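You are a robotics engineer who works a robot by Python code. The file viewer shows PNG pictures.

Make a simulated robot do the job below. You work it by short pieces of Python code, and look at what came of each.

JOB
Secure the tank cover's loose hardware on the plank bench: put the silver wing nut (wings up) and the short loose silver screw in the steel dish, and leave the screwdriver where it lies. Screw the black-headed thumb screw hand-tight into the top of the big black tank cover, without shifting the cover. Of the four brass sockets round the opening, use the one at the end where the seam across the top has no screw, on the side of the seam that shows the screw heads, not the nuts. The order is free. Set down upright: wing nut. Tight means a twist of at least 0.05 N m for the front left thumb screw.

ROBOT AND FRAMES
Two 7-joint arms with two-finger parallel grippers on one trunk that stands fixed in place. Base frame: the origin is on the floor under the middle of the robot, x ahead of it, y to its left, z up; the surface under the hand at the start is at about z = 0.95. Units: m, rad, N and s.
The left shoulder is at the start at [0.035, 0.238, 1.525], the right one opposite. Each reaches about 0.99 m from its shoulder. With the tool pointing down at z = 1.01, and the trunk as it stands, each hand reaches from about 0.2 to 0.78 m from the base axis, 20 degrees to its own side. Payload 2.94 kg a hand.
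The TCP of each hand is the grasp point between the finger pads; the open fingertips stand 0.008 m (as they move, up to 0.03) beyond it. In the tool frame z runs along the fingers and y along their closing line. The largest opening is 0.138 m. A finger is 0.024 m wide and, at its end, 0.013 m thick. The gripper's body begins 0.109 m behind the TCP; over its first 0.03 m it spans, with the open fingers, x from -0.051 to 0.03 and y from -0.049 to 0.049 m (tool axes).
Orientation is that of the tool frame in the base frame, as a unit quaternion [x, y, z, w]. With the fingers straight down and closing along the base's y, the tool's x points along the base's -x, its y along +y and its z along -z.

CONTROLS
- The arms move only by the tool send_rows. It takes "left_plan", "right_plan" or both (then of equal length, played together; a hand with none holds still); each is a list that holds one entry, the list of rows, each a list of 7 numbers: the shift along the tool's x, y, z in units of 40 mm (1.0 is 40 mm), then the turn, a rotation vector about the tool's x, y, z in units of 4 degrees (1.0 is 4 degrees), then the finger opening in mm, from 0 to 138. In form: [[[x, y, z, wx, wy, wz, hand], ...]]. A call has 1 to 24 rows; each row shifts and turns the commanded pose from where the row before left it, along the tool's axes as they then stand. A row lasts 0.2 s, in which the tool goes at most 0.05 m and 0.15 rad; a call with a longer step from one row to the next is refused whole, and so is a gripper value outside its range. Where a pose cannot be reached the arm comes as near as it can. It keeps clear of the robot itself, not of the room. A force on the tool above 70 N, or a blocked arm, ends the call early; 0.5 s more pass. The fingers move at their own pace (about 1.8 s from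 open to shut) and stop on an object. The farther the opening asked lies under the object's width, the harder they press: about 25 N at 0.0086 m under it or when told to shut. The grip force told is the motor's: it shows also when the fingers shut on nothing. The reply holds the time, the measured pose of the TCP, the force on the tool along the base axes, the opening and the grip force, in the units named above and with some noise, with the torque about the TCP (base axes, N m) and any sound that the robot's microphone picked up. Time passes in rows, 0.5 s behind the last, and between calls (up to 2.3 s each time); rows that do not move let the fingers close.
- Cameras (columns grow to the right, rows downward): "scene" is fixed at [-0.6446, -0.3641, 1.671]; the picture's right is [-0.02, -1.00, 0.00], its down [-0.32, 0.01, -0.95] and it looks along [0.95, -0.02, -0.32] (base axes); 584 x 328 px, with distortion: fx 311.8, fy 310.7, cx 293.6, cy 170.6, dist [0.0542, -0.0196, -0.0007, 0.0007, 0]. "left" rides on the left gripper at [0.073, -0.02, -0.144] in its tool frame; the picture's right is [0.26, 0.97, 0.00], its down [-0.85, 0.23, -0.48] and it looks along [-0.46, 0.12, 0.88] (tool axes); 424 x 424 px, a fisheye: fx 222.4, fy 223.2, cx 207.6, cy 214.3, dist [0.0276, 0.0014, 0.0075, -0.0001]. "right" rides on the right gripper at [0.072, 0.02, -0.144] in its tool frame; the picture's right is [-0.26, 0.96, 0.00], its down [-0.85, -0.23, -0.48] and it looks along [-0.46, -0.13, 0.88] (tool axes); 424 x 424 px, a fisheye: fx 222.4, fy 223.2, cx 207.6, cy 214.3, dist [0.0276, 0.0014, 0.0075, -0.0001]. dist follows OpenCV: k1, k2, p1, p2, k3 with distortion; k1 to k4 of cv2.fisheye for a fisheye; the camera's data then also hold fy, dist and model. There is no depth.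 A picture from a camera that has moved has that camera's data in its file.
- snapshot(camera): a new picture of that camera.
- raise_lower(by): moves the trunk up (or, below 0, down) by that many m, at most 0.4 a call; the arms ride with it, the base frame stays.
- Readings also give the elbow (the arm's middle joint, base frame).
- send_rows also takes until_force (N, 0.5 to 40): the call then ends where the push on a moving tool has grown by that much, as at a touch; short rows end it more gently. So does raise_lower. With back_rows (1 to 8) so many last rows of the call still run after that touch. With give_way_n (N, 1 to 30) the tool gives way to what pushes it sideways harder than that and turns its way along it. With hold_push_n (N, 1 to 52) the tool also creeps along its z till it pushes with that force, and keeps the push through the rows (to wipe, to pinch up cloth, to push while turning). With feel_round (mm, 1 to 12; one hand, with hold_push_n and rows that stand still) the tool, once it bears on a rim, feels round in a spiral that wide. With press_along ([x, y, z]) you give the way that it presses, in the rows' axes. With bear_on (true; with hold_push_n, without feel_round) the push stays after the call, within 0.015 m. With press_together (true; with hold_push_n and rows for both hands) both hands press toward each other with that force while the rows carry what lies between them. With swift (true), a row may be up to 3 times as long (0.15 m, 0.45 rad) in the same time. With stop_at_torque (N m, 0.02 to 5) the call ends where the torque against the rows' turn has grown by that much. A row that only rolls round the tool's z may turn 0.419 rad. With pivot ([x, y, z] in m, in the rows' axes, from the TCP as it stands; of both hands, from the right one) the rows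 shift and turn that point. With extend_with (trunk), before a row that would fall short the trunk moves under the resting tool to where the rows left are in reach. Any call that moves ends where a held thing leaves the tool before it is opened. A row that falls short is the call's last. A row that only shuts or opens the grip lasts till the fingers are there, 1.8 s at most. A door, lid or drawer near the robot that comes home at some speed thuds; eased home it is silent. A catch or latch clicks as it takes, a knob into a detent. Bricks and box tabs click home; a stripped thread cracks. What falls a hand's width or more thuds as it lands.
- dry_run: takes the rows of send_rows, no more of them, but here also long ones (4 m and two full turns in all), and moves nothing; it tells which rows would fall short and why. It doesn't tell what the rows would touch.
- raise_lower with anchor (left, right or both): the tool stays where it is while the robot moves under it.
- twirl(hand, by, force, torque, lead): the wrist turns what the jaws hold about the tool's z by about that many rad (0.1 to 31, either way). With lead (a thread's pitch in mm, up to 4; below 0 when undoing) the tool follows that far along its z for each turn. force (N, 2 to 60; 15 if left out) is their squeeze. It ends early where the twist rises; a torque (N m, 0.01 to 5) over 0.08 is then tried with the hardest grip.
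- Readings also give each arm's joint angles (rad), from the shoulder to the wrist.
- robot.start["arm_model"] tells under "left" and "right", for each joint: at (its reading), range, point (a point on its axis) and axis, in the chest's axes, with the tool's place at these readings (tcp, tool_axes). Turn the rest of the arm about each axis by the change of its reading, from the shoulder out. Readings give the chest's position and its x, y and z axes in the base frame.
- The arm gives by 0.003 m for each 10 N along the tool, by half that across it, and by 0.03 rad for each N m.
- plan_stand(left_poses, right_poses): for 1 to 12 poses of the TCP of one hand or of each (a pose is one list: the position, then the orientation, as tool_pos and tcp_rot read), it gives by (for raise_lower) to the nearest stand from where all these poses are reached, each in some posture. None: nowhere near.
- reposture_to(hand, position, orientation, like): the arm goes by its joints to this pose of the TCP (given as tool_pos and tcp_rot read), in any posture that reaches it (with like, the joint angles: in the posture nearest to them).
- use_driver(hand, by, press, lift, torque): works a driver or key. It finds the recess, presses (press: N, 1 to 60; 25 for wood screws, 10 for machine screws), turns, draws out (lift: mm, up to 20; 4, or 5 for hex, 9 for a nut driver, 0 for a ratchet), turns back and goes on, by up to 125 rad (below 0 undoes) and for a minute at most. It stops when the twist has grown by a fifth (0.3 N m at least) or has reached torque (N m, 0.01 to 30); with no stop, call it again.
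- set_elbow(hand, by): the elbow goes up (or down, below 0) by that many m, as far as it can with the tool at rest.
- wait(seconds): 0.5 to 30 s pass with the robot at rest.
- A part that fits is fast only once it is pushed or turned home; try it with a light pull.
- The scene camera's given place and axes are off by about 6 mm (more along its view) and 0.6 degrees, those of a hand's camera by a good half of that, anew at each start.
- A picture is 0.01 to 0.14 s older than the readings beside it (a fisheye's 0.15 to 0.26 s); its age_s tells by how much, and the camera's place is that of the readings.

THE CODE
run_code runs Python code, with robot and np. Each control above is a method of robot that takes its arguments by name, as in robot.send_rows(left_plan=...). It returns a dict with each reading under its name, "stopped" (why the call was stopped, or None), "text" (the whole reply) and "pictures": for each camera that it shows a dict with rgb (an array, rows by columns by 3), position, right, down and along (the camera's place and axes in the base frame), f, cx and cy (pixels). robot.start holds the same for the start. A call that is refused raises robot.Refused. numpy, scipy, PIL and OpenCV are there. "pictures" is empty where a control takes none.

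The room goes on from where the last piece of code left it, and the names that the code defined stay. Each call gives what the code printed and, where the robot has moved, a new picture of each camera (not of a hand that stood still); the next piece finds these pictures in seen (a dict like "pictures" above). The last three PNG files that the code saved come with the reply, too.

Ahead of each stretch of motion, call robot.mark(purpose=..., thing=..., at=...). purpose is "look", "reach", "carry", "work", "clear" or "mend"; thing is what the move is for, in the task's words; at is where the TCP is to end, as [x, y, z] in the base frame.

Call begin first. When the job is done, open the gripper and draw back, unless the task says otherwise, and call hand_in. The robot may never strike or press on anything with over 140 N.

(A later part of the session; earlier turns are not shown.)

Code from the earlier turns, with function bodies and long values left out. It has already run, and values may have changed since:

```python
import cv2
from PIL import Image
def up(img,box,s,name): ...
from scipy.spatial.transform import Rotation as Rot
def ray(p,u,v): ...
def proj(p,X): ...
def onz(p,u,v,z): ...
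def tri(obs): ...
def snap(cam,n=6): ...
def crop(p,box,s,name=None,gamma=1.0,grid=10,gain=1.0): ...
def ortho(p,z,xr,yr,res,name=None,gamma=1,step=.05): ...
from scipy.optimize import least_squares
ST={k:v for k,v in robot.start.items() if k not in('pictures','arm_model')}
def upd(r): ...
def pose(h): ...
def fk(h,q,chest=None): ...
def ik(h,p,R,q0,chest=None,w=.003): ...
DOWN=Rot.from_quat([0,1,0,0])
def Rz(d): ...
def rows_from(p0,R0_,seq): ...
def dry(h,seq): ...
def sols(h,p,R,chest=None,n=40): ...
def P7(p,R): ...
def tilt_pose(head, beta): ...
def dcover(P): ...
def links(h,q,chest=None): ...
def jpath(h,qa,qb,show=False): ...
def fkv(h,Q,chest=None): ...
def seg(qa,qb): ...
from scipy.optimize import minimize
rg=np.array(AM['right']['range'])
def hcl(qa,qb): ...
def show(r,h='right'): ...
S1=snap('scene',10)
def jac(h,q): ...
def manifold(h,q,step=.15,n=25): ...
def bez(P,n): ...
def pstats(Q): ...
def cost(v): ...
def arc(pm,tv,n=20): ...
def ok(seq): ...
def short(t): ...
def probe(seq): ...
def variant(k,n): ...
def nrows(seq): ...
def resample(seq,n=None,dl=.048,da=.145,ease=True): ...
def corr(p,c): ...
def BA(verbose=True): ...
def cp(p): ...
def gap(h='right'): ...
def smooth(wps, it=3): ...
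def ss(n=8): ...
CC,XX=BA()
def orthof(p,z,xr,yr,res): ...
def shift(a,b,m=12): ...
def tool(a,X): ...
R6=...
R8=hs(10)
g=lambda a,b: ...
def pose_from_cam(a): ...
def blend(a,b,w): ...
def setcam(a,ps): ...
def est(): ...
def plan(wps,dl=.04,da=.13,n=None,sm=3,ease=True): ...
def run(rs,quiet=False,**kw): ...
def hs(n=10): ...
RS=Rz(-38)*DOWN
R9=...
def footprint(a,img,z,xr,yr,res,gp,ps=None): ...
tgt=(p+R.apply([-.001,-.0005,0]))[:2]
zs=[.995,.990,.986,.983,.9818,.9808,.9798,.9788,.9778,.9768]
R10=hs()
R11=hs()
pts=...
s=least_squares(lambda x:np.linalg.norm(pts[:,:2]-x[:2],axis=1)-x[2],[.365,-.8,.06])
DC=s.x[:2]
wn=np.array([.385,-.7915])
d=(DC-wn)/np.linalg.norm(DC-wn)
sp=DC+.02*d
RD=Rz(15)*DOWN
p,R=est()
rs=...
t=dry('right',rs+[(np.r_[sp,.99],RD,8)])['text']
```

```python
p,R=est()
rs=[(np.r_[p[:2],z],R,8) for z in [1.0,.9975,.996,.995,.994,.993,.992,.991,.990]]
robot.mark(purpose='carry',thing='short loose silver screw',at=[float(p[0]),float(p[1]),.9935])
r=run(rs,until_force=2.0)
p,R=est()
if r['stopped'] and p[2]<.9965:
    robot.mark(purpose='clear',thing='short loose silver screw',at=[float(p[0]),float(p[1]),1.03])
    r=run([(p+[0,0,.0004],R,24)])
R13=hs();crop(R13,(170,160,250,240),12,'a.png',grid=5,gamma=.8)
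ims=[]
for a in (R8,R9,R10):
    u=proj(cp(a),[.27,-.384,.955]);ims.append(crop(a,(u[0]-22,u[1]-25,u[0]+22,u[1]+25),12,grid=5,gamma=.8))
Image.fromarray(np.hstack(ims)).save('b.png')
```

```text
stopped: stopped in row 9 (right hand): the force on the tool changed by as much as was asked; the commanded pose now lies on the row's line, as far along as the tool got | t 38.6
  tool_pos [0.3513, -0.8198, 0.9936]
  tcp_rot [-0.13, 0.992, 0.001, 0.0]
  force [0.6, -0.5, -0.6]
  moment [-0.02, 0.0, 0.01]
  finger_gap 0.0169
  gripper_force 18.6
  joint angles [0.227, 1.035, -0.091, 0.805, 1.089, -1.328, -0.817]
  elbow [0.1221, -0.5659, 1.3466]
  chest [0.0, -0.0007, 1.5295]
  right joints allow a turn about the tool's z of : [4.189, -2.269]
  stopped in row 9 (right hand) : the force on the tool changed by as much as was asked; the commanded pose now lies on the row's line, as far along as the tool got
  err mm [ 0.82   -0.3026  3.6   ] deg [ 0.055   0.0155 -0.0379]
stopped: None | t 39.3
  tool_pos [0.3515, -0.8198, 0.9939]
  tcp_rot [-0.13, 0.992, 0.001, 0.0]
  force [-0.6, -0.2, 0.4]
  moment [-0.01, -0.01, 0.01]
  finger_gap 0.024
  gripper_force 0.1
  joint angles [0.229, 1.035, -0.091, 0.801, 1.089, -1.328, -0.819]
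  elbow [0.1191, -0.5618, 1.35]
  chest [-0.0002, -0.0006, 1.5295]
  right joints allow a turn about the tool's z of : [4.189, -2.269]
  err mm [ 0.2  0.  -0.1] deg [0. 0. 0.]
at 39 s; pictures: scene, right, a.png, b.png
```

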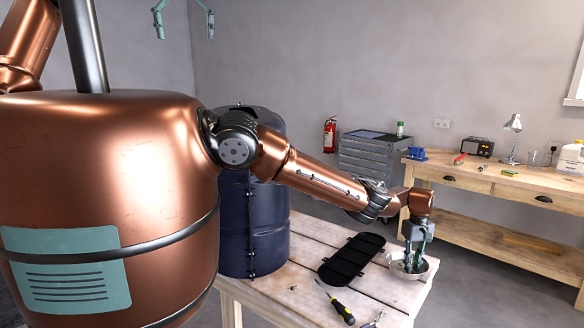

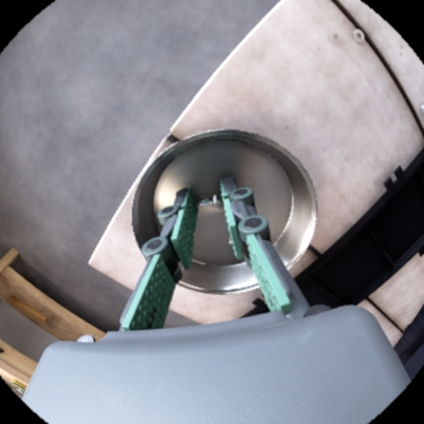

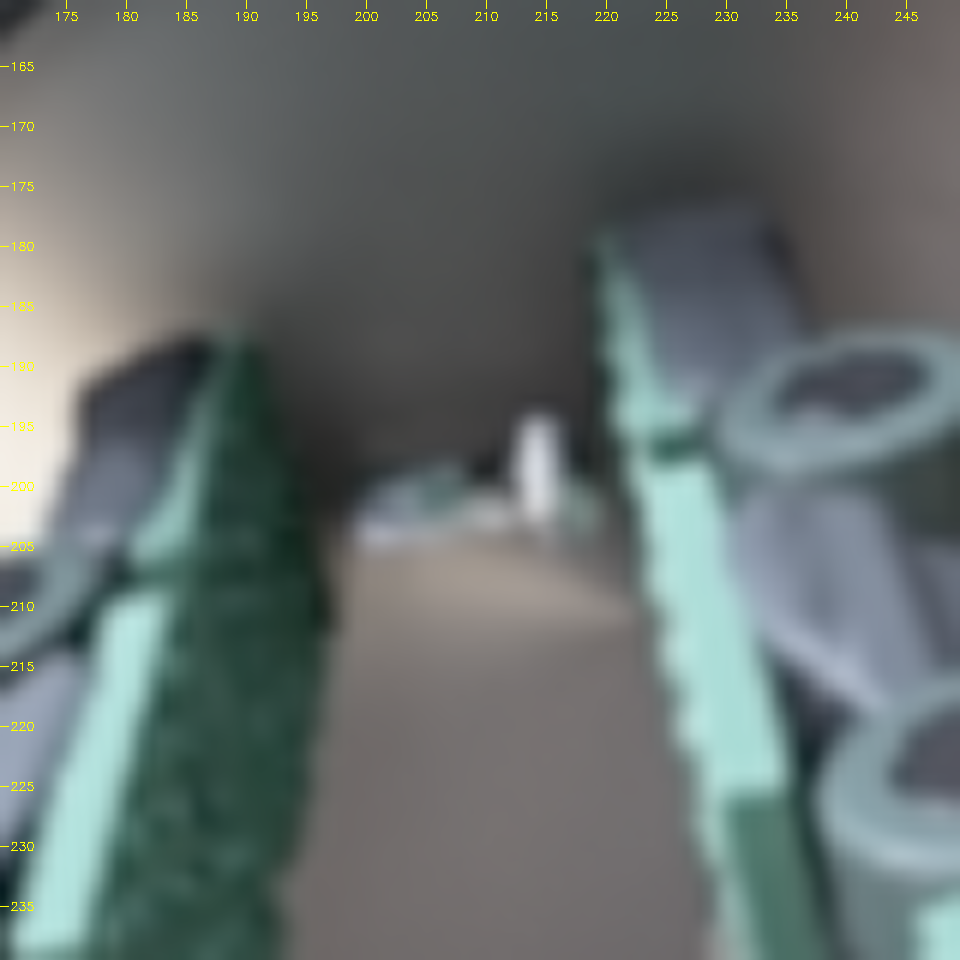

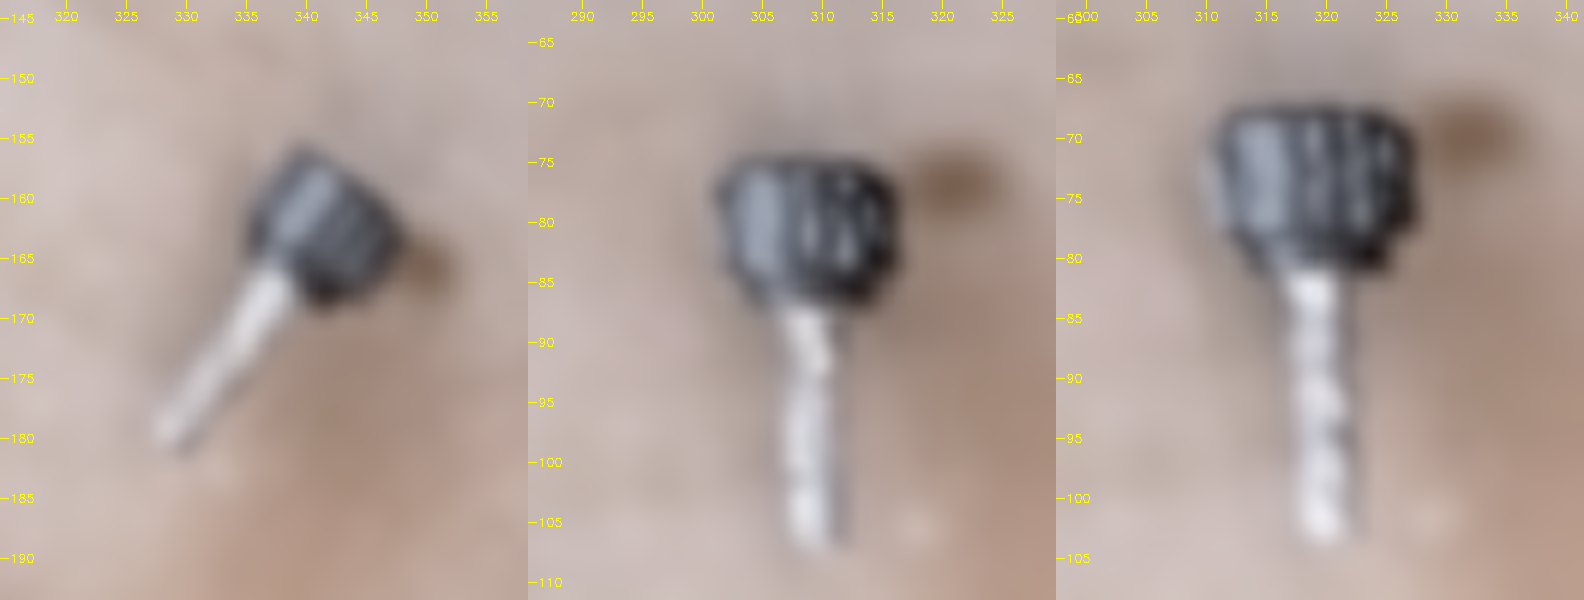

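```python
ZB=.9495
TS={'R8':(R8,(349.3,165.7),(344,159.3),(328.6,181.2)),'R9':(R9,(320.7,77),(309,74.7),(309.3,107.3)),'R10':(R10,(331.7,70.2),(319,67.5),(320.2,104.0))}
for tilt,zh,zt in [(0,.0065,.0065),(13,.0082,.002)]:
    for n,(a,k,h,t) in TS.items():
        K=onz(cp(a),*k,ZB);H=onz(cp(a),*h,ZB+zh);T_=onz(cp(a),*t,ZB+zt);d=T_-H
        print(tilt,n,K,H,T_,'head-knot',(H-K)[:2],round(np.degrees(np.arctan2(d[1],d[0])),1),round(np.linalg.norm(d),4))
    print('  scene',proj(cp(S1),K),proj(cp(S1),H+d*.16),proj(cp(S1),T_))
p,R=est()
def approach(beta,head=-42,flip=False):
    Rg=tilt_pose(head,beta)*(Rz(180) if flip else Rz(0));zg=Rg.apply([0,0,1])
    pg=np.array([.268,-.382,ZB+.0125*np.cos(np.radians(beta))])-.03*zg
    return pg,Rg,zg
for beta in [10,14,20,30,45]:
    pg,Rg,zg=approach(beta)
    wps=[([p[0],p[1],1.05],R,24),([.33,-.75,1.06],Rz(45)*DOWN,24),([.28,-.55,1.05],Rz(-25)*tilt_pose(-42,70),24),(pg+[0,-.02,.07],Rg,24),(pg+[0,0,.02],Rg,24)]
    rs=plan(wps,n=22)
    print(beta,pg,short(dry('right',rs+[(pg,Rg,24)])['text']))
```

```text
0 R8 [ 0.2712 -0.3653  0.9495] [ 0.2605 -0.3758  0.956 ] [ 0.2802 -0.3948  0.956 ] head-knot [-0.0107 -0.0105] -44.1 0.0274
0 R9 [ 0.2741 -0.3662  0.9495] [ 0.2631 -0.3756  0.956 ] [ 0.282  -0.3966  0.956 ] head-knot [-0.011  -0.0094] -48.1 0.0282
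0 R10 [ 0.2719 -0.3658  0.9495] [ 0.261  -0.3756  0.956 ] [ 0.2803 -0.3961  0.956 ] head-knot [-0.011  -0.0098] -46.6 0.0282
  scene [288.5351 287.9289] [292.3507 287.8371] [297.2215 284.6812]
13 R8 [ 0.2712 -0.3653  0.9495] [ 0.2598 -0.3768  0.9577] [ 0.2824 -0.3925  0.9515] head-knot [-0.0114 -0.0115] -34.9 0.0282
13 R9 [ 0.2741 -0.3662  0.9495] [ 0.2627 -0.3763  0.9577] [ 0.2836 -0.3953  0.9515] head-knot [-0.0114 -0.0101] -42.3 0.0289
13 R10 [ 0.2719 -0.3658  0.9495] [ 0.2605 -0.3764  0.9577] [ 0.2821 -0.3946  0.9515] head-knot [-0.0114 -0.0106] -40.2 0.0289
  scene [288.5351 287.9289] [292.4722 287.6831] [296.7664 285.4456]
10 [ 0.246  -0.3622  0.967 ] OK
14 [ 0.2464 -0.3625  0.9689] OK
20 [ 0.2471 -0.3631  0.9715] OK
30 [ 0.2487 -0.3646  0.9753] OK
45 [ 0.2522 -0.3678  0.9796] OK
at 39 s; pictures: scene
```

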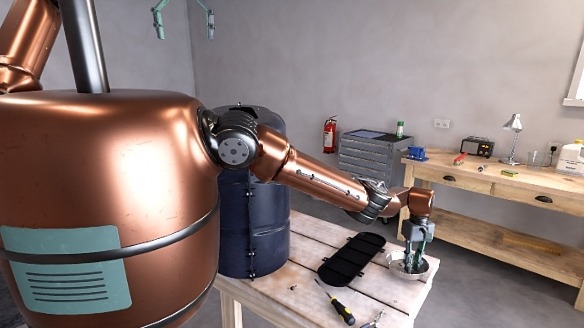

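```python
p,R=est();pg,Rg,zg=approach(13,-42)
ph=pg-.016*zg+[0,0,.014]
def sl(a,b,s): return Rot.from_rotvec(s*(b*a.inv()).as_rotvec())*a
wps=[([p[0],p[1],1.052],R,24),([.33,-.75,1.058],sl(R,Rg,.15),24),([.245,-.41,1.04],sl(R,Rg,.95),24),(ph,Rg,24)]
rs=plan(wps,dl=.035,da=.135);print(len(rs),short(dry('right',rs)['text']))
q=np.array(ST['right_joint angles'])
for i,(a,b,g_) in enumerate(rs):
    c_=dict(R13);setcam(c_,(a,b));q,e=ik('right',a,b,q)
    print(i,a,b.apply([0,0,1]),proj(c_,[.385,-.7915,.968]).round(),proj(c_,[.356,-.818,.968]).round(),q.round(2),round(dcover(links('right',q)).min(),2))
```

```text
21 OK
0 [ 0.3515 -0.82    1.0112] [-0.0007  0.0018 -1.    ] [236. 221.] [209. 193.] [ 0.21  1.06 -0.07  0.86  1.1  -1.36 -0.79] 0.31
1 [ 0.3493 -0.813   1.0439] [-0.006  -0.0217 -0.9997] [227. 209.] [204. 183.] [ 0.1   1.1  -0.02  1.05  1.1  -1.42 -0.71] 0.31
2 [ 0.3414 -0.7872  1.0548] [-0.0201 -0.1085 -0.9939] [207. 211.] [187. 185.] [-0.05  1.12  0.01  1.32  1.03 -1.42 -0.61] 0.31
3 [ 0.3342 -0.762   1.0558] [-0.0256 -0.1962 -0.9802] [188. 212.] [171. 184.] [-0.15  1.12  0.    1.51  0.93 -1.42 -0.55] 0.32
4 [ 0.3277 -0.7377  1.0555] [-0.0222 -0.2825 -0.959 ] [171. 208.] [158. 179.] [-0.22  1.12 -0.03  1.66  0.81 -1.42 -0.5 ] 0.32
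5 [ 0.3214 -0.7136  1.0549] [-0.0098 -0.3658 -0.9306] [157. 201.] [148. 171.] [-0.27  1.11 -0.08  1.79  0.69 -1.42 -0.46] 0.28
6 [ 0.3152 -0.6896  1.0541] [ 0.0111 -0.4448 -0.8956] [147. 190.] [142. 161.] [-0.3   1.11 -0.15  1.89  0.55 -1.44 -0.43] 0.25
7 [ 0.3091 -0.6657  1.0532] [ 0.0404 -0.518  -0.8544] [141. 177.] [139. 149.] [-0.32  1.11 -0.23  1.97  0.41 -1.47 -0.41] 0.22
8 [ 0.303  -0.6419  1.0521] [ 0.0774 -0.5841 -0.808 ] [138. 163.] [141. 136.] [-0.33  1.1  -0.32  2.03  0.26 -1.5  -0.4 ] 0.19
9 [ 0.2971 -0.6182  1.051 ] [ 0.1215 -0.6421 -0.757 ] [140. 149.] [146. 124.] [-0.33  1.09 -0.42  2.07  0.11 -1.54 -0.4 ] 0.17
10 [ 0.2911 -0.5944  1.0498] [ 0.1719 -0.6908 -0.7023] [146. 135.] [154. 112.] [-0.33  1.07 -0.53  2.1  -0.04 -1.59 -0.41] 0.16
11 [ 0.2852 -0.5708  1.0485] [ 0.2279 -0.7294 -0.645 ] [155. 123.] [166. 103.] [-0.31  1.05 -0.64  2.11 -0.19 -1.63 -0.43] 0.16
12 [ 0.2792 -0.5469  1.047 ] [ 0.2883 -0.7573 -0.586 ] [168. 112.] [180.  95.] [-0.3   1.03 -0.75  2.11 -0.33 -1.68 -0.47] 0.16
13 [ 0.2733 -0.5229  1.0452] [ 0.3521 -0.7739 -0.5264] [182. 104.] [196.  89.] [-0.28  1.   -0.86  2.09 -0.47 -1.71 -0.51] 0.17
14 [ 0.2673 -0.4984  1.0428] [ 0.4182 -0.779  -0.4672] [198.  97.] [213.  85.] [-0.27  0.97 -0.96  2.06 -0.6  -1.75 -0.56] 0.17
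15 [ 0.2612 -0.4735  1.0399] [ 0.4854 -0.7725 -0.4094] [216.  94.] [232.  84.] [-0.25  0.94 -1.05  2.01 -0.72 -1.78 -0.61] 0.18
16 [ 0.255 -0.448  1.036] [ 0.5527 -0.7544 -0.3541] [235.  92.] [251.  84.] [-0.23  0.9  -1.14  1.96 -0.83 -1.81 -0.67] 0.17
17 [ 0.2486 -0.4211  1.03  ] [ 0.6187 -0.7252 -0.3022] [255.  93.] [271.  87.] [-0.21  0.86 -1.22  1.9  -0.93 -1.83 -0.73] 0.16
18 [ 0.242  -0.3912  1.0185] [ 0.6798 -0.6871 -0.2565] [275.  93.] [290.  90.] [-0.19  0.81 -1.3   1.82 -1.02 -1.84 -0.78] 0.15
19 [ 0.2369 -0.3645  0.9976] [ 0.7126 -0.6618 -0.233 ] [286.  88.] [302.  86.] [-0.18  0.74 -1.34  1.71 -1.07 -1.85 -0.8 ] 0.14
20 [ 0.2347 -0.352   0.986 ] [ 0.7241 -0.652  -0.225 ] [291.  85.] [306.  83.] [-0.17  0.7  -1.36  1.66 -1.08 -1.85 -0.8 ] 0.13
at 39 s; pictures: scene
```

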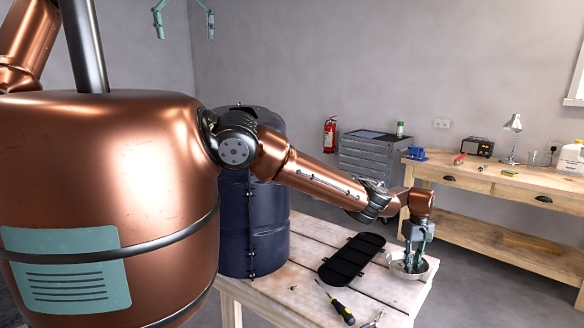

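```python
robot.mark(purpose='clear',thing='short loose silver screw',at=[float(a) for a in rs[2][0]])
r=run(rs[:3],quiet=True);R14=hs()
robot.mark(purpose='reach',thing='black-headed thumb screw',at=[float(a) for a in pg])
r=run(rs[3:]);R15=hs(12);S6=ss()
crop(R14,(165,160,245,240),12,'a.png',grid=5)
crop(R15,(165,170,255,260),11,'b.png',grid=5)
ortho(cp(R15),.955,(.235,.305),(-.42,-.34),.0001,'c.png',step=.01);
```

```text
err mm [-1.4989  0.1848 -1.9146] deg [-0.371  -0.2156  0.1503]
stopped: None | t 44.8
  tool_pos [0.2337, -0.3502, 0.9872]
  tcp_rot [0.73, -0.28, 0.581, 0.226]
  force [-0.1, -0.2, -0.2]
  moment [-0.01, 0.02, -0.02]
  finger_gap 0.024
  gripper_force 0.1
  joint angles [-0.271, 0.665, -1.222, 1.651, -1.185, -1.749, -0.855]
  elbow [-0.075, -0.4533, 1.2249]
  chest [-0.0002, -0.0005, 1.5297]
  right joints allow a turn about the tool's z of : [3.84, -2.269]
  err mm [-0.9915  1.8089  1.1726] deg [-0.2851  0.0776 -0.1796]
at 45 s; pictures: scene, right, a.png, b.png, c.png
```

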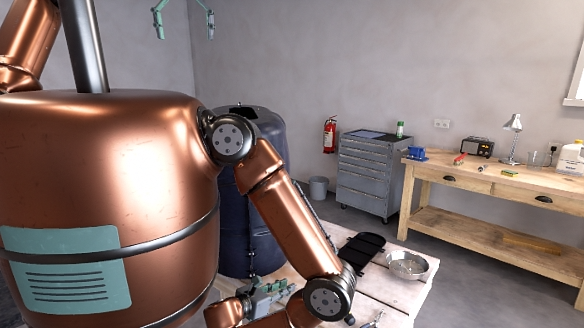

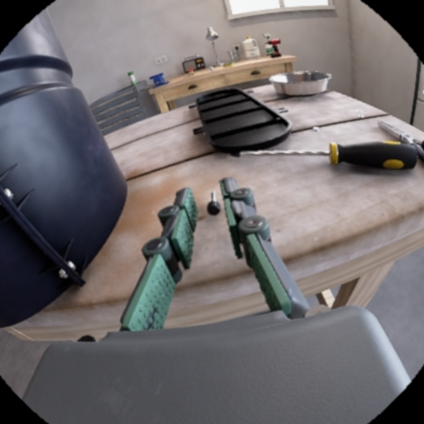

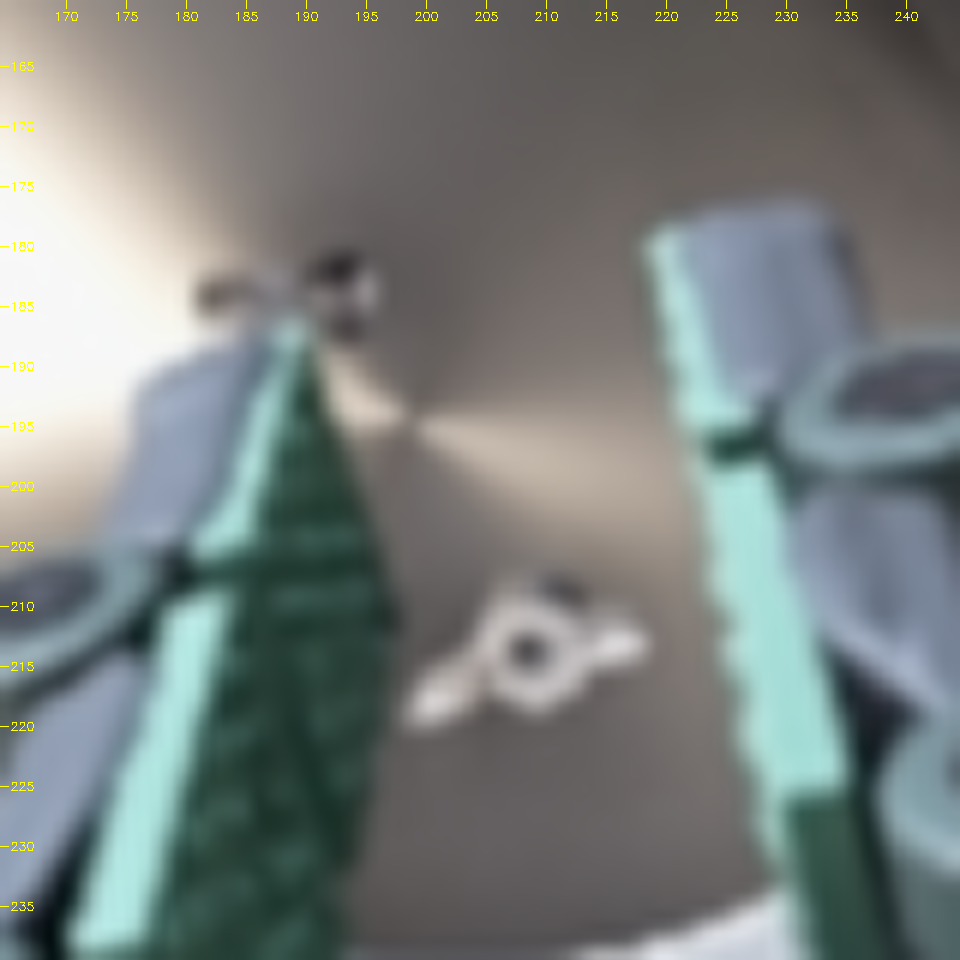

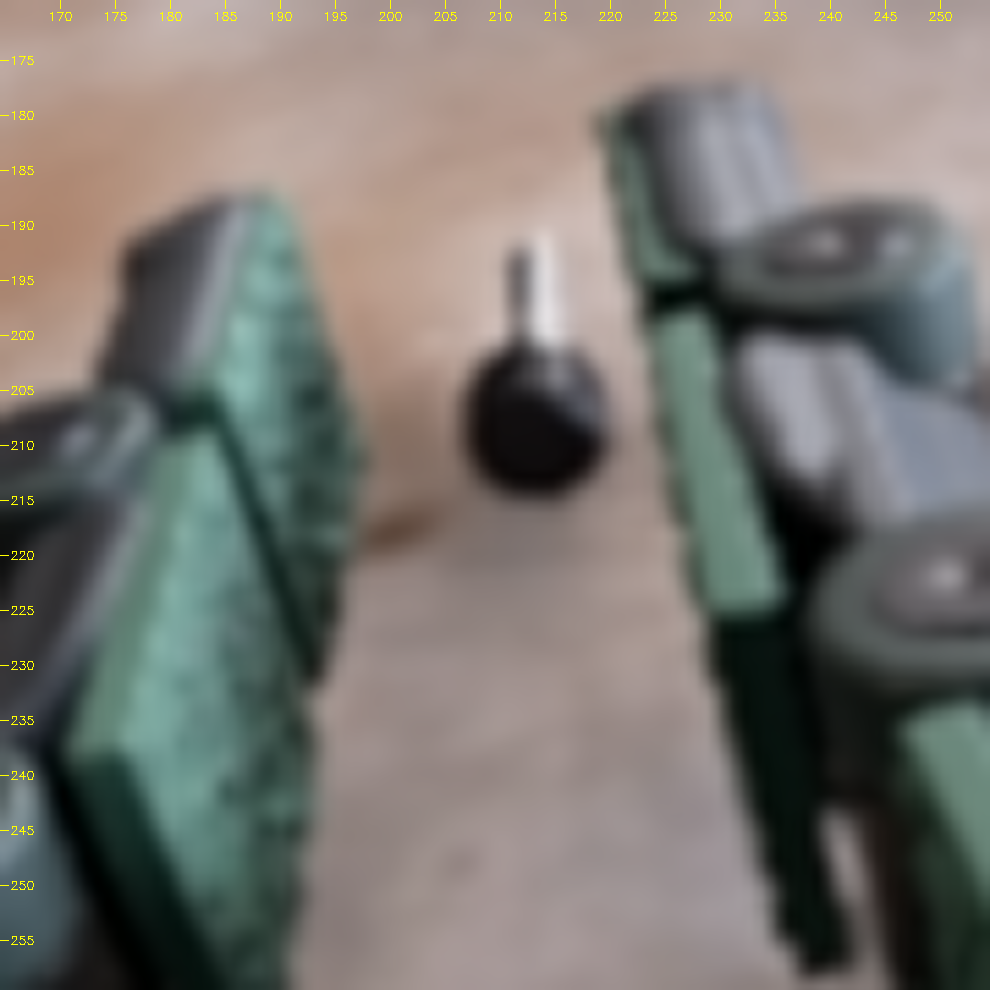

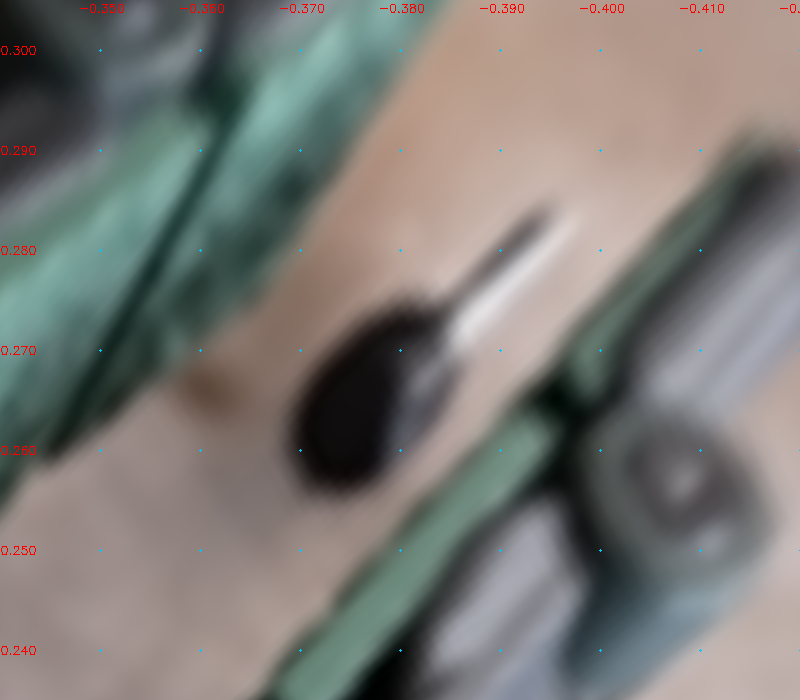

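```python
TS['R15']=(R15,(199.6,218.3),(213.0,210.0),(213.3,192.6))
Ks={n:onz(cp(v[0]),*v[1],ZB) for n,v in TS.items()};print(Ks);K0=np.mean(list(Ks.values()),0)
cams={}
for n,v in TS.items():
    c_=cp(v[0]);c_['position']=c_['position']+K0-Ks[n];cams[n]=c_
H,e1=tri([(cams[n],*TS[n][2]) for n in TS]);T_,e2=tri([(cams[n],*TS[n][3]) for n in TS]);d=T_-H
print(H,e1,T_,e2,'heading',np.degrees(np.arctan2(d[1],d[0])),'tilt',np.degrees(np.arcsin(-d[2]/np.linalg.norm(d))),np.linalg.norm(d))
def draw_screw(c_,H,ax,box,s,gamma=.8,L=.028,parts=None):
    img=crop(c_,box,s,grid=5,gamma=gamma);x0,y0=int(round(box[0])),int(round(box[1]))
    ax=ax/np.linalg.norm(ax);e1=np.cross(ax,[.3,.5,.81]);e1/=np.linalg.norm(e1);e2=np.cross(ax,e1);th=np.linspace(0,2*np.pi,40)[:,None]
    for a,b,r_ in parts or [(0,.0085,.0063),(.0085,.0105,.0045),(.0105,L,.002)]:
        P=np.vstack([H+ax*t+r_*(np.cos(th)*e1+np.sin(th)*e2) for t in (a,b)]);uv=(proj(c_,P)-[x0,y0]+.5)*s
        cv2.polylines(img,[cv2.convexHull(uv.astype(np.int32))],True,(255,0,255),1)
    return img
ims=[]
for n in ('R8','R10','R15'):
    u=proj(cams[n],(H+T_)/2).round();ims.append(draw_screw(cams[n],H,d,(u[0]-20,u[1]-25,u[0]+20,u[1]+25),11))
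Image.fromarray(np.hstack(ims)).save('a.png')
```

```text
{'R8': array([ 0.2712, -0.3653,  0.9495]), 'R9': array([ 0.2741, -0.3662,  0.9495]), 'R10': array([ 0.2719, -0.3658,  0.9495]), 'R15': array([ 0.2719, -0.363 ,  0.9495])}
[ 0.2612 -0.3753  0.9567] [0.0006, 0.0005, 0.0001, 0.0001] [ 0.2803 -0.3955  0.9567] [0.0007, 0.0004, 0.0002, 0.0003] heading -46.59193264584395 tilt 0.013924350715553861 0.02776724902086367
at 45 s; pictures: a.png
```

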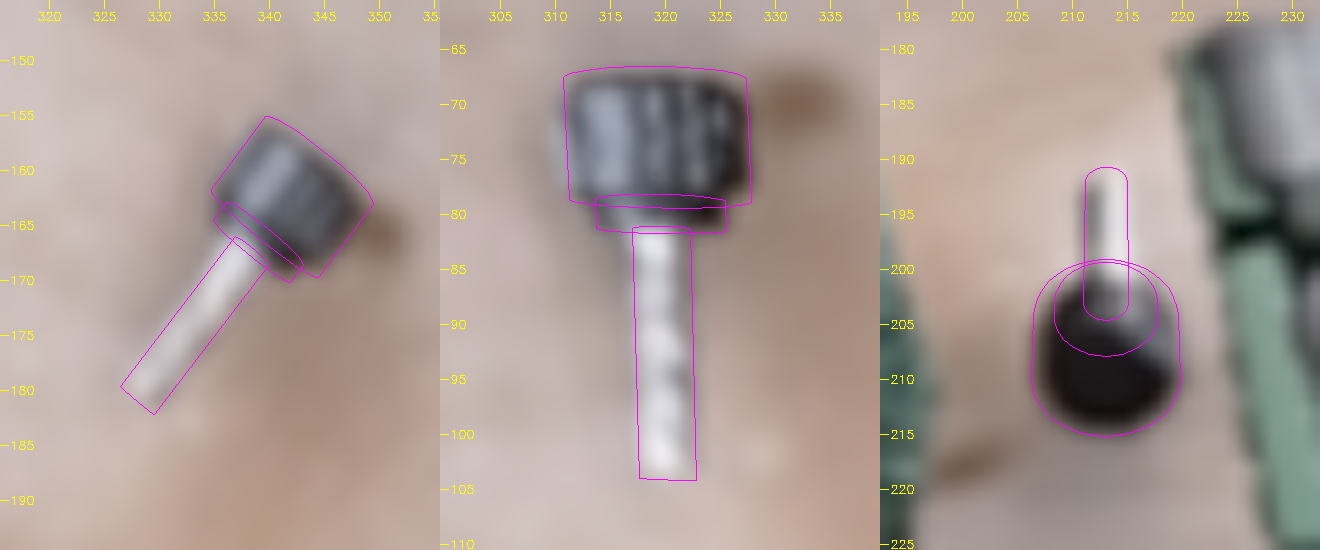

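```python
ax=np.array([np.cos(np.radians(-46.6)),np.sin(np.radians(-46.6)),0]);lat=np.array([-ax[1],ax[0],0])
H15=onz(cp(R15),213,210,ZB+.0066);print(H15,(H15-H)@ax,(H15-H)@lat)
Hh=H+lat*((H15-H)@lat)+.3*ax*((H15-H)@ax)
beta=5;Rg=tilt_pose(-46.6,beta);zg=Rg.apply([0,0,1])
tipc=Hh+ax*.0105;tipc[2]=ZB+.012
pg=tipc-.03*zg;print(pg)
rs=plan([(pg+[0,0,.006],Rg,24)],dl=.008,da=.05)
rs2=[(pg+[0,0,z],Rg,24) for z in [.004,.0028,.0018,.0008,-.0002,-.0012,-.0022,-.0032]]
t=dry('right',rs+rs2)['text'];print(len(rs),t)
if t.startswith('every'):
    robot.mark(purpose='reach',thing='black-headed thumb screw',at=[float(a) for a in pg])
    r=run(rs+rs2,until_force=2.5);R16=hs(12)
    crop(R16,(170,170,250,250),12,'a.png',grid=5)
    print(tool(R16,Hh))
```

```text
[ 0.2616 -0.3738  0.9561] -0.0008388564271324217 0.0013171721484895533
[ 0.2487 -0.3602  0.9641]
5 every row is in reach
stopped: stopped in row 13 (right hand): the force on the tool changed by as much as was asked; the commanded pose now lies on the row's line, as far along as the tool got | t 48.0
  tool_pos [0.2491, -0.3592, 0.9646]
  tcp_rot [0.676, -0.292, 0.621, 0.267]
  force [0.8, 0.2, 1.3]
  moment [-0.04, 0.01, -0.02]
  finger_gap 0.024
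  gripper_force 0.0
  joint angles [-0.283, 0.51, -1.072, 1.401, -1.302, -1.733, -0.784]
  elbow [-0.0745, -0.4016, 1.1988]
  chest [-0.0004, -0.0001, 1.5297]
  right joints allow a turn about the tool's z of : [3.665, -2.269]
  stopped in row 13 (right hand) : the force on the tool changed by as much as was asked; the commanded pose now lies on the row's line, as far along as the tool got
  err mm [0.4215 0.9533 3.6853] deg [-0.008  -0.1401 -0.0358]
[-0.0063  0.0018  0.0196]
at 48 s; pictures: scene, right, a.png
```

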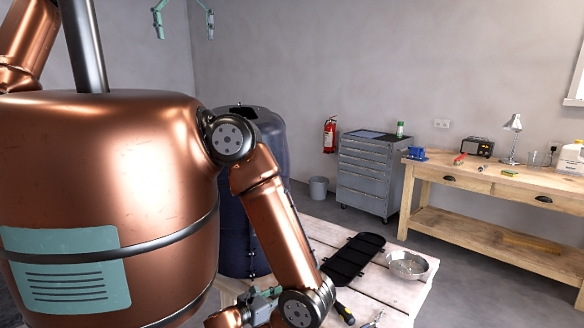

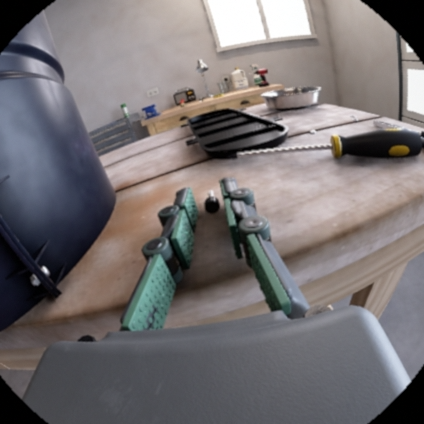

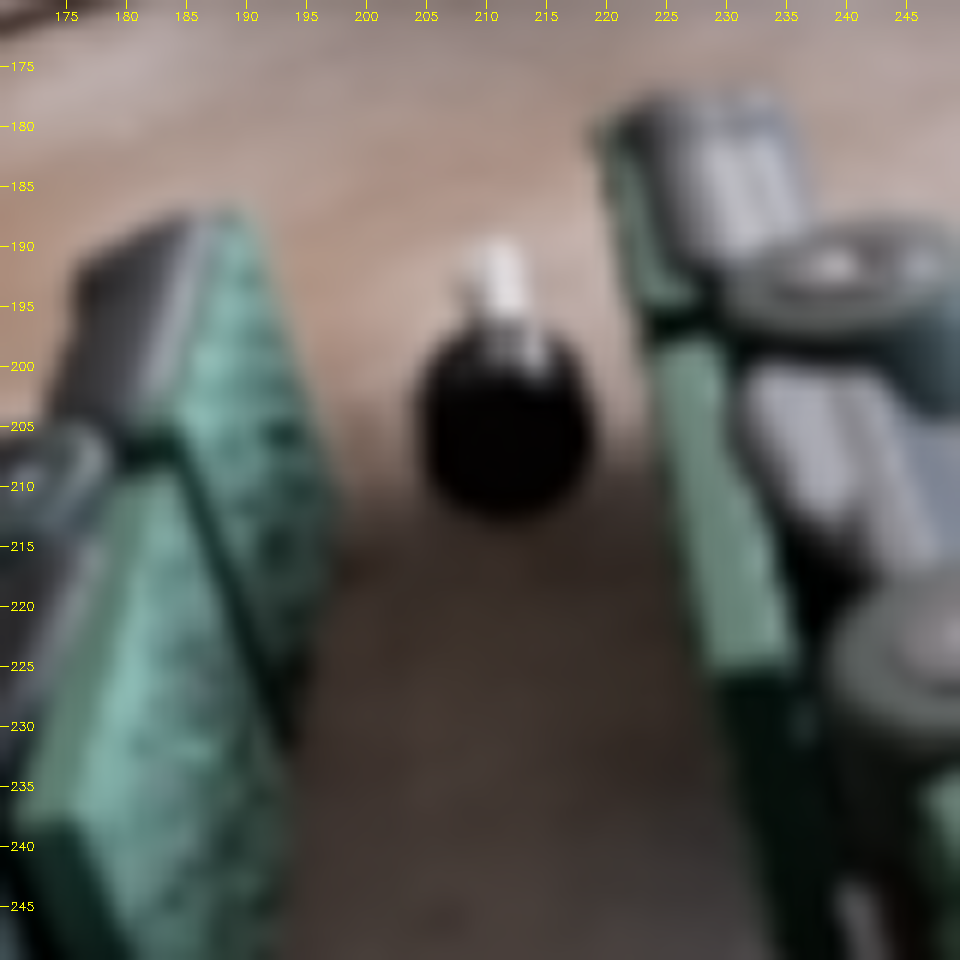

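```python
def tcam(a):
    c_=dict(a);setcam(c_,(np.zeros(3),Rot.identity()));return cp(c_)
def onplane(c_,u,v,axis,val):
    o,d=ray(c_,u,v);return o+d*(val-o[axis])/d[axis]
Ht=onplane(tcam(R16),211.6,206.3,0,-.0066);Tt=onplane(tcam(R16),210.6,191.2,0,-.0042);print(Ht,Tt)
print(proj(tcam(R16),[[.012,-.012,.03],[-.012,-.012,.03],[.012,.012,.03]]))
p,R=est();p2=p+R.apply([0,Ht[1]-.0002,0])+[0,0,.0008]
robot.mark(purpose='reach',thing='black-headed thumb screw',at=[float(a) for a in p2])
r=run([(p2,R,24),(p2,R,0),(p2,R,0)])
R17=hs(12);crop(R17,(180,170,240,230),16,'a.png',grid=5,gamma=.7);
```

```text
[-0.0066  0.0007  0.0194] [-0.0042  0.0007  0.0461]
[[191.0758 184.8488]
 [199.0259 209.6822]
 [219.0367 177.7305]]
stopped: None | t 49.0
  tool_pos [0.2496, -0.3611, 0.9647]
  tcp_rot [0.677, -0.292, 0.621, 0.267]
  force [-0.6, -0.2, -1.5]
  moment [0.0, -0.02, -0.05]
  finger_gap 0.0121
  gripper_force 25.0
  joint angles [-0.284, 0.515, -1.072, 1.407, -1.302, -1.733, -0.784]
  elbow [-0.0726, -0.4043, 1.1992]
  chest [-0.0002, -0.0002, 1.5297]
  right joints allow a turn about the tool's z of : [3.665, -2.269]
  err mm [-0.3161 -1.5167 -0.7903] deg [0.008  0.064  0.0213]
at 49 s; pictures: scene, right, a.png
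```

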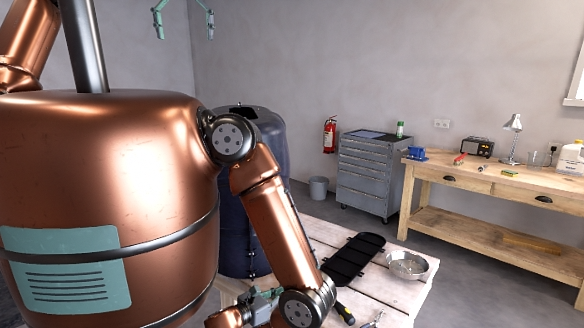

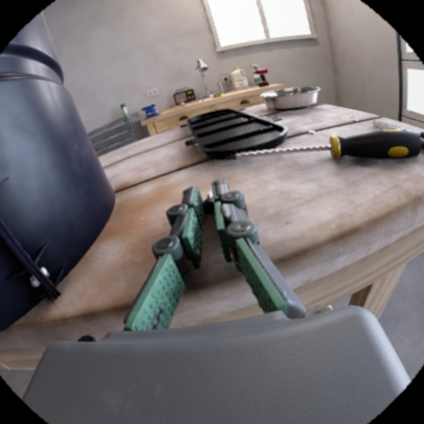

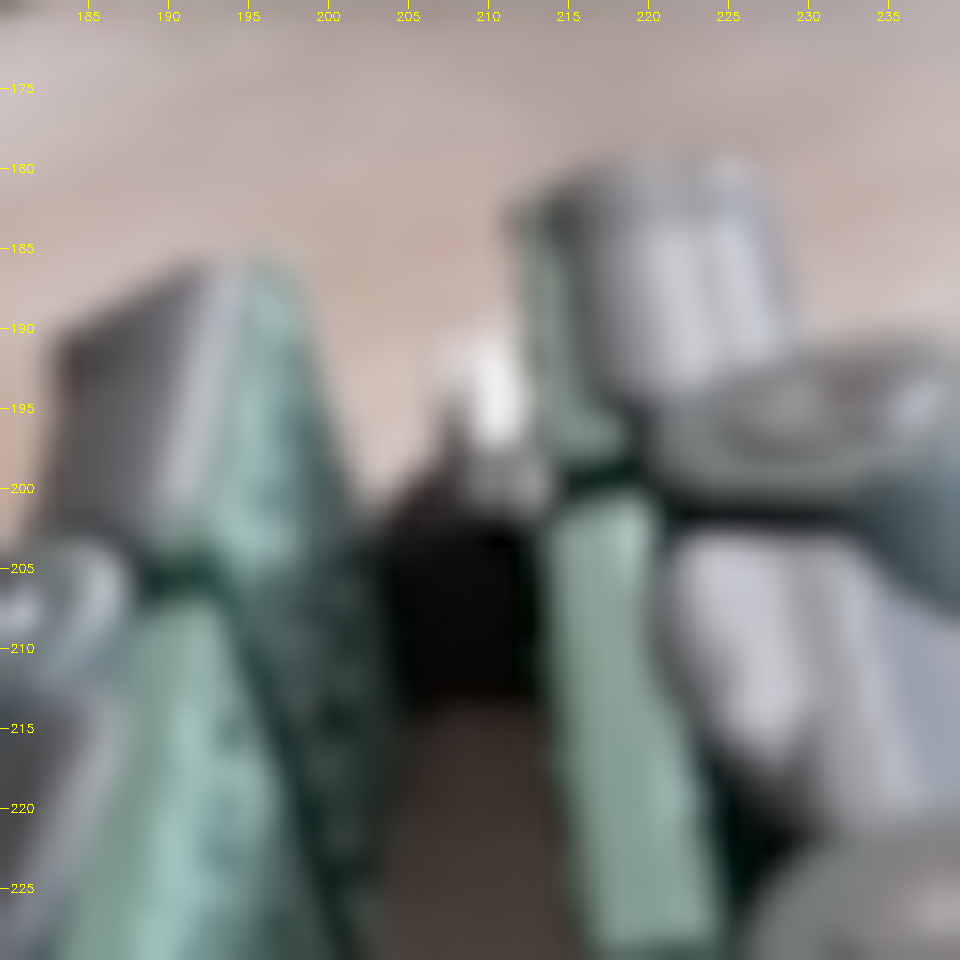

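```python
AXT=np.array([np.sin(np.radians(5)),0,np.cos(np.radians(5))]);TIP=np.array([-.0051,0,.0467])
SK=XX['sockNL']+XX['sockFR']-XX['sockFL'];print(SK)
def Rins(yaw): return Rz(yaw)*DOWN*Rot.from_euler('y',-5,degrees=True)
print(Rins(0).apply(AXT))
qs=np.array(ST['right_joint angles'])
for yaw in [120,150,180,200]:
    Rt=Rins(yaw);pt=SK+[0,0,.03]-Rt.apply(TIP)
    qt,e=ik('right',pt,Rt,np.array([1.95,1.18,-1.35,1.55,2.07,-1.85,.9-np.radians(yaw)]));print(yaw,qt,e,fk('right',qt)[2][3])
Rt=Rins(190);pt=SK+[0,0,.03]-Rt.apply(TIP)
qt,e=ik('right',pt+[0,0,.012],Rt,np.array([1.95,1.18,-1.35,1.55,2.07,-1.85,.9-np.radians(190)]))
p,R=est();ql,e=ik('right',p+[0,0,.04],R,qs)
HP2=np.array([[0,0,.05],[0,.05,-.08],[0,-.05,-.08],[.1,.02,-.15],[-.055,.05,-.11],[-.055,-.05,-.11]])
def pstats2(Q):
    T,R,p=fkv('right',Q)
    L=np.concatenate([p[:,3],p[:,4],(p[:,4]+p[:,5])/2,p[:,5]]);cl=dcover(L).min()
    X=(T[:,None]+np.einsum('nij,kj->nki',R,HP2));dc=dcover(X.reshape(-1,3)).reshape(len(Q),-1).min(1)
    need=np.minimum(.09,np.minimum(.04+.4*np.linalg.norm(T-T[-1],axis=1),1))
    zneed=np.minimum(1.04,.96+.5*np.linalg.norm(T-T[0],axis=1))
    ln=np.linalg.norm(np.diff(T,axis=0),axis=1).sum();ro=np.linalg.norm(np.diff(R,axis=0),axis=(1,2)).sum()/1.414
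    return np.array([ln,ro,cl,(dc-need).min(),(X[:,:,2].min(1)-zneed).min(),np.min(np.minimum(Q-rg[:,0],rg[:,1]-Q)[1:-3])])
def cost(v):
    ln,ro,cl,hc,zm,m=pstats2(bez([ql,v[:7],v[7:],qt],31))
    return ln+.25*ro+30*(max(0,.19-cl)+max(0,-hc)+max(0,-zm)+max(0,.2-m))+.01*np.sum(np.diff([ql,v[:7],v[7:],qt],axis=0)**2)
v=np.r_[ql+(qt-ql)/3,ql+(qt-ql)*2/3]
for k in range(5):
    s=minimize(cost,v,method='Nelder-Mead',options=dict(maxfev=4000,adaptive=True));v=s.x
VC=v;Q=bez([ql,v[:7],v[7:],qt],21);print(s.fun,pstats2(Q))
T,Rm,pp=fkv('right',Q)
for i in range(21): print(Q[i].round(2),T[i].round(3),Rm[i][:,2].round(2),'el',pp[i,3].round(2),'wr',pp[i,5].round(2))
seq=[(T[i],Rot.from_matrix(Rm[i]),0) for i in range(21)]
print(dry('right',seq)['text'])
print(dry('right',seq+[(SK-Rins(y).apply(TIP),Rins(y),0) for y in (90,-10,-100)])['text'])
```

```text
[ 0.5566 -0.2671  1.5113]
[ 0.  0. -1.]
120 [ 1.9268  1.188  -1.3314  1.5268  2.1211 -1.8498 -1.2475] 3.3194525042083627e-06 [ 0.2813 -0.4701  1.7313]
150 [ 1.9341  1.145  -1.3434  1.4817  2.1174 -1.8902 -1.774 ] 7.39835006057004e-06 [ 0.2914 -0.4574  1.7334]
180 [ 1.9459  1.1132 -1.357   1.4692  2.1026 -1.916  -2.2868] 9.371636733478657e-06 [ 0.2978 -0.4473  1.7363]
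200 [ 1.9547  1.1023 -1.3651  1.4814  2.089  -1.9221 -2.6216] 8.78597049142126e-06 [ 0.2994 -0.4433  1.7385]
2.199413211600084 [ 1.2257  2.5087  0.19   -0.0005 -0.0008  0.202 ]
[-0.31  0.57 -1.07  1.56 -1.31 -1.76 -0.88] [ 0.25  -0.36   1.005] [ 0.68 -0.72 -0.09] el [-0.08 -0.42  1.21] wr [ 0.07 -0.17  1.03]
[-0.26  0.88 -1.14  1.8  -1.11 -1.6  -0.87] [ 0.276 -0.415  1.02 ] [ 0.76 -0.6  -0.25] el [-0.06 -0.52  1.28] wr [ 0.08 -0.26  1.08]
[-0.19  1.14 -1.21  2.   -0.9  -1.46 -0.89] [ 0.296 -0.452  1.038] [ 0.77 -0.49 -0.41] el [-0.03 -0.58  1.35] wr [ 0.1  -0.32  1.14]
[-0.09  1.37 -1.27  2.14 -0.7  -1.35 -0.94] [ 0.311 -0.484  1.061] [ 0.72 -0.44 -0.54] el [ 0.01 -0.61  1.42] wr [ 0.13 -0.37  1.2 ]
[ 0.03  1.55 -1.32  2.23 -0.49 -1.25 -1.02] [ 0.326 -0.518  1.089] [ 0.64 -0.44 -0.62] el [ 0.03 -0.62  1.49] wr [ 0.16 -0.4   1.25]
[ 0.17  1.69 -1.36  2.29 -0.29 -1.17 -1.12] [ 0.343 -0.553  1.123] [ 0.58 -0.48 -0.67] el [ 0.05 -0.62  1.55] wr [ 0.2  -0.43  1.29]
[ 0.32  1.81 -1.4   2.31 -0.09 -1.11 -1.24] [ 0.364 -0.589  1.163] [ 0.52 -0.52 -0.68] el [ 0.05 -0.62  1.59] wr [ 0.23 -0.46  1.34]
[ 0.49  1.88 -1.43  2.3   0.11 -1.06 -1.36] [ 0.39  -0.623  1.206] [ 0.48 -0.56 -0.68] el [ 0.05 -0.61  1.62] wr [ 0.27 -0.48  1.38]
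[ 0.66  1.93 -1.45  2.27  0.3  -1.03 -1.5 ] [ 0.419 -0.653  1.252] [ 0.45 -0.59 -0.67] el [ 0.04 -0.61  1.64] wr [ 0.3  -0.5   1.42]
[ 0.84  1.95 -1.47  2.21  0.49 -1.02 -1.65] [ 0.45  -0.677  1.299] [ 0.44 -0.6  -0.67] el [ 0.04 -0.61  1.65] wr [ 0.34 -0.52  1.47]
[ 1.01  1.95 -1.48  2.13  0.67 -1.03 -1.79] [ 0.483 -0.693  1.348] [ 0.45 -0.58 -0.68] el [ 0.04 -0.6   1.65] wr [ 0.37 -0.54  1.52]
[ 1.19  1.92 -1.48  2.05  0.85 -1.05 -1.94] [ 0.517 -0.699  1.397] [ 0.47 -0.55 -0.69] el [ 0.05 -0.6   1.65] wr [ 0.4  -0.56  1.57]
[ 1.35  1.88 -1.48  1.95  1.02 -1.09 -2.07] [ 0.552 -0.692  1.445] [ 0.49 -0.5  -0.71] el [ 0.07 -0.6   1.65] wr [ 0.42 -0.56  1.63]
[ 1.51  1.81 -1.48  1.85  1.19 -1.15 -2.2 ] [ 0.584 -0.67   1.493] [ 0.52 -0.42 -0.74] el [ 0.09 -0.6   1.66] wr [ 0.45 -0.56  1.68]
[ 1.64  1.74 -1.47  1.75  1.34 -1.22 -2.31] [ 0.613 -0.634  1.54 ] [ 0.55 -0.32 -0.77] el [ 0.12 -0.59  1.67] wr [ 0.47 -0.55  1.74]
[ 1.77  1.65 -1.46  1.66  1.49 -1.3  -2.41] [ 0.634 -0.583  1.582] [ 0.55 -0.21 -0.81] el [ 0.15 -0.58  1.69] wr [ 0.49 -0.53  1.79]
[ 1.87  1.55 -1.44  1.58  1.64 -1.4  -2.48] [ 0.645 -0.52   1.615] [ 0.52 -0.1  -0.85] el [ 0.18 -0.56  1.7 ] wr [ 0.51 -0.49  1.83]
[ 1.94  1.44 -1.42  1.51  1.77 -1.52 -2.52] [ 0.644 -0.45   1.637] [ 0.45 -0.   -0.9 ] el [ 0.21 -0.53  1.72] wr [ 0.53 -0.45  1.87]
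[ 1.98  1.33 -1.4   1.46  1.89 -1.65 -2.54] [ 0.629 -0.379  1.642] [ 0.32  0.06 -0.95] el [ 0.24 -0.5   1.74] wr [ 0.55 -0.39  1.89]
[ 1.99  1.21 -1.38  1.44  2.   -1.79 -2.52] [ 0.603 -0.315  1.629] [ 0.14  0.06 -0.99] el [ 0.27 -0.47  1.75] wr [ 0.57 -0.33  1.88]
[ 1.97  1.1  -1.36  1.44  2.1  -1.94 -2.46] [ 0.566 -0.265  1.599] [-0.09 -0.02 -1.  ] el [ 0.3  -0.44  1.74] wr [ 0.59 -0.26  1.86]
every row is in reach
every row is in reach
at 49 s; pictures: scene
```

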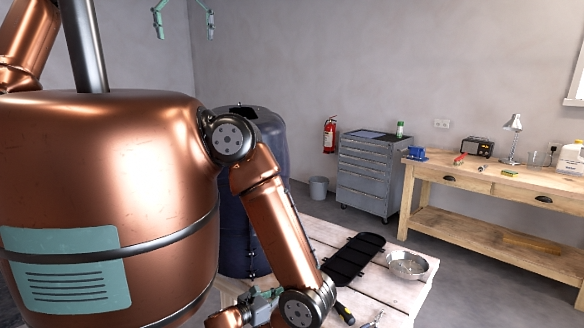

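```python
Q=bez([ql,VC[:7],VC[7:],qt],41);T,Rm,pp=fkv('right',Q)
p,R=est()
full=[(p,R,0),(p+[0,0,.02],R,0)]+[(T[i],Rot.from_matrix(Rm[i]),0) for i in range(1,41)]
rs=resample(smooth(full,1),dl=.045,da=.14);print(len(rs))
k=int(np.argmin([abs(a[0][2]-1.44) for a in rs]))+1;print(k,np.array([a[0] for a in rs[:4]]))
robot.mark(purpose='carry',thing='black-headed thumb screw',at=[float(a) for a in SK-Rt.apply(TIP)])
r=run(rs[:k]);rest=rs[k:]
R18=hs(10);S7=ss(10);L2=snap('left',10);L2['cam']='left'
crop(R18,(180,170,240,230),16,'a.png',grid=5,gamma=.7)
p,R=est();u=proj(cp(S7),p+R.apply(TIP));print(u);crop(S7,(u[0]-20,u[1]-25,u[0]+15,u[1]+10),24,'b.png',grid=5)
q=np.array(ST['right_joint angles'])
for a,b,g_ in rest:
    q,e=ik('right',a,b,q);print(q.round(2),fk('right',q)[2][3].round(2),round(e,4),'worst elbow',round(min(dcover(fk('right',x)[2][3:5]).min() for x in manifold('right',q,.3,8)),3))
print(dry('right',rest)['text'])
```

```text
31
17 [[ 0.2512 -0.3637  0.9858]
 [ 0.2653 -0.394   1.012 ]
 [ 0.2801 -0.4221  1.0228]
 [ 0.2931 -0.4463  1.0349]]
stopped: None | t 53.1
  tool_pos [0.5397, -0.6958, 1.4276]
  tcp_rot [0.9, -0.209, 0.317, 0.215]
  force [-0.4, -0.6, 0.4]
  moment [0.0, 0.01, -0.01]
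  finger_gap 0.0121
  gripper_force 24.9
  joint angles [0.264, 1.826, -0.363, 1.946, 0.981, -1.162, -2.084]
  elbow [0.063, -0.6094, 1.6242]
  chest [-0.0002, -0.0007, 1.5295]
  right joints allow a turn about the tool's z of : [6.283, -0.873]
  err mm [1.2901 0.0399 1.0497] deg [ 0.234   0.0843 -0.0949]
[378.1633 145.3136]
[ 0.44  1.73 -0.36  1.88  1.04 -1.27 -2.21] [ 0.08 -0.61  1.6 ] 0.0 worst elbow 0.202
[ 0.61  1.65 -0.38  1.81  1.09 -1.38 -2.3 ] [ 0.11 -0.61  1.58] 0.0 worst elbow 0.202
[ 0.78  1.57 -0.4   1.74  1.13 -1.48 -2.38] [ 0.14 -0.61  1.58] 0.0 worst elbow 0.171
[ 0.93  1.5  -0.42  1.68  1.17 -1.57 -2.44] [ 0.17 -0.59  1.58] 0.0 worst elbow 0.177
[ 1.06  1.43 -0.44  1.63  1.21 -1.66 -2.48] [ 0.2  -0.58  1.58] 0.0 worst elbow 0.189
[ 1.17  1.36 -0.46  1.58  1.26 -1.74 -2.51] [ 0.23 -0.57  1.59] 0.0 worst elbow 0.206
[ 1.27  1.3  -0.48  1.54  1.3  -1.82 -2.52] [ 0.25 -0.55  1.6 ] 0.0 worst elbow 0.224
[ 1.36  1.24 -0.5   1.51  1.35 -1.9  -2.52] [ 0.28 -0.53  1.61] 0.0 worst elbow 0.243
[ 1.43  1.17 -0.51  1.48  1.41 -1.98 -2.51] [ 0.3  -0.51  1.62] 0.0 worst elbow 0.229
[ 1.52  1.15 -0.62  1.46  1.53 -2.01 -2.48] [ 0.3  -0.5   1.64] 0.0 worst elbow 0.227
[ 1.64  1.15 -0.79  1.45  1.69 -2.01 -2.45] [ 0.3  -0.48  1.67] 0.0 worst elbow 0.234
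[ 1.74  1.13 -0.96  1.45  1.84 -2.01 -2.43] [ 0.31 -0.47  1.69] 0.0 worst elbow 0.242
[ 1.84  1.1  -1.13  1.45  1.98 -2.01 -2.42] [ 0.31 -0.45  1.71] 0.0 worst elbow 0.25
[ 1.88  1.08 -1.22  1.45  2.05 -2.01 -2.42] [ 0.31 -0.44  1.72] 0.0 worst elbow 0.253
every row is in reach
at 53 s; pictures: scene, right, a.png, b.png
```

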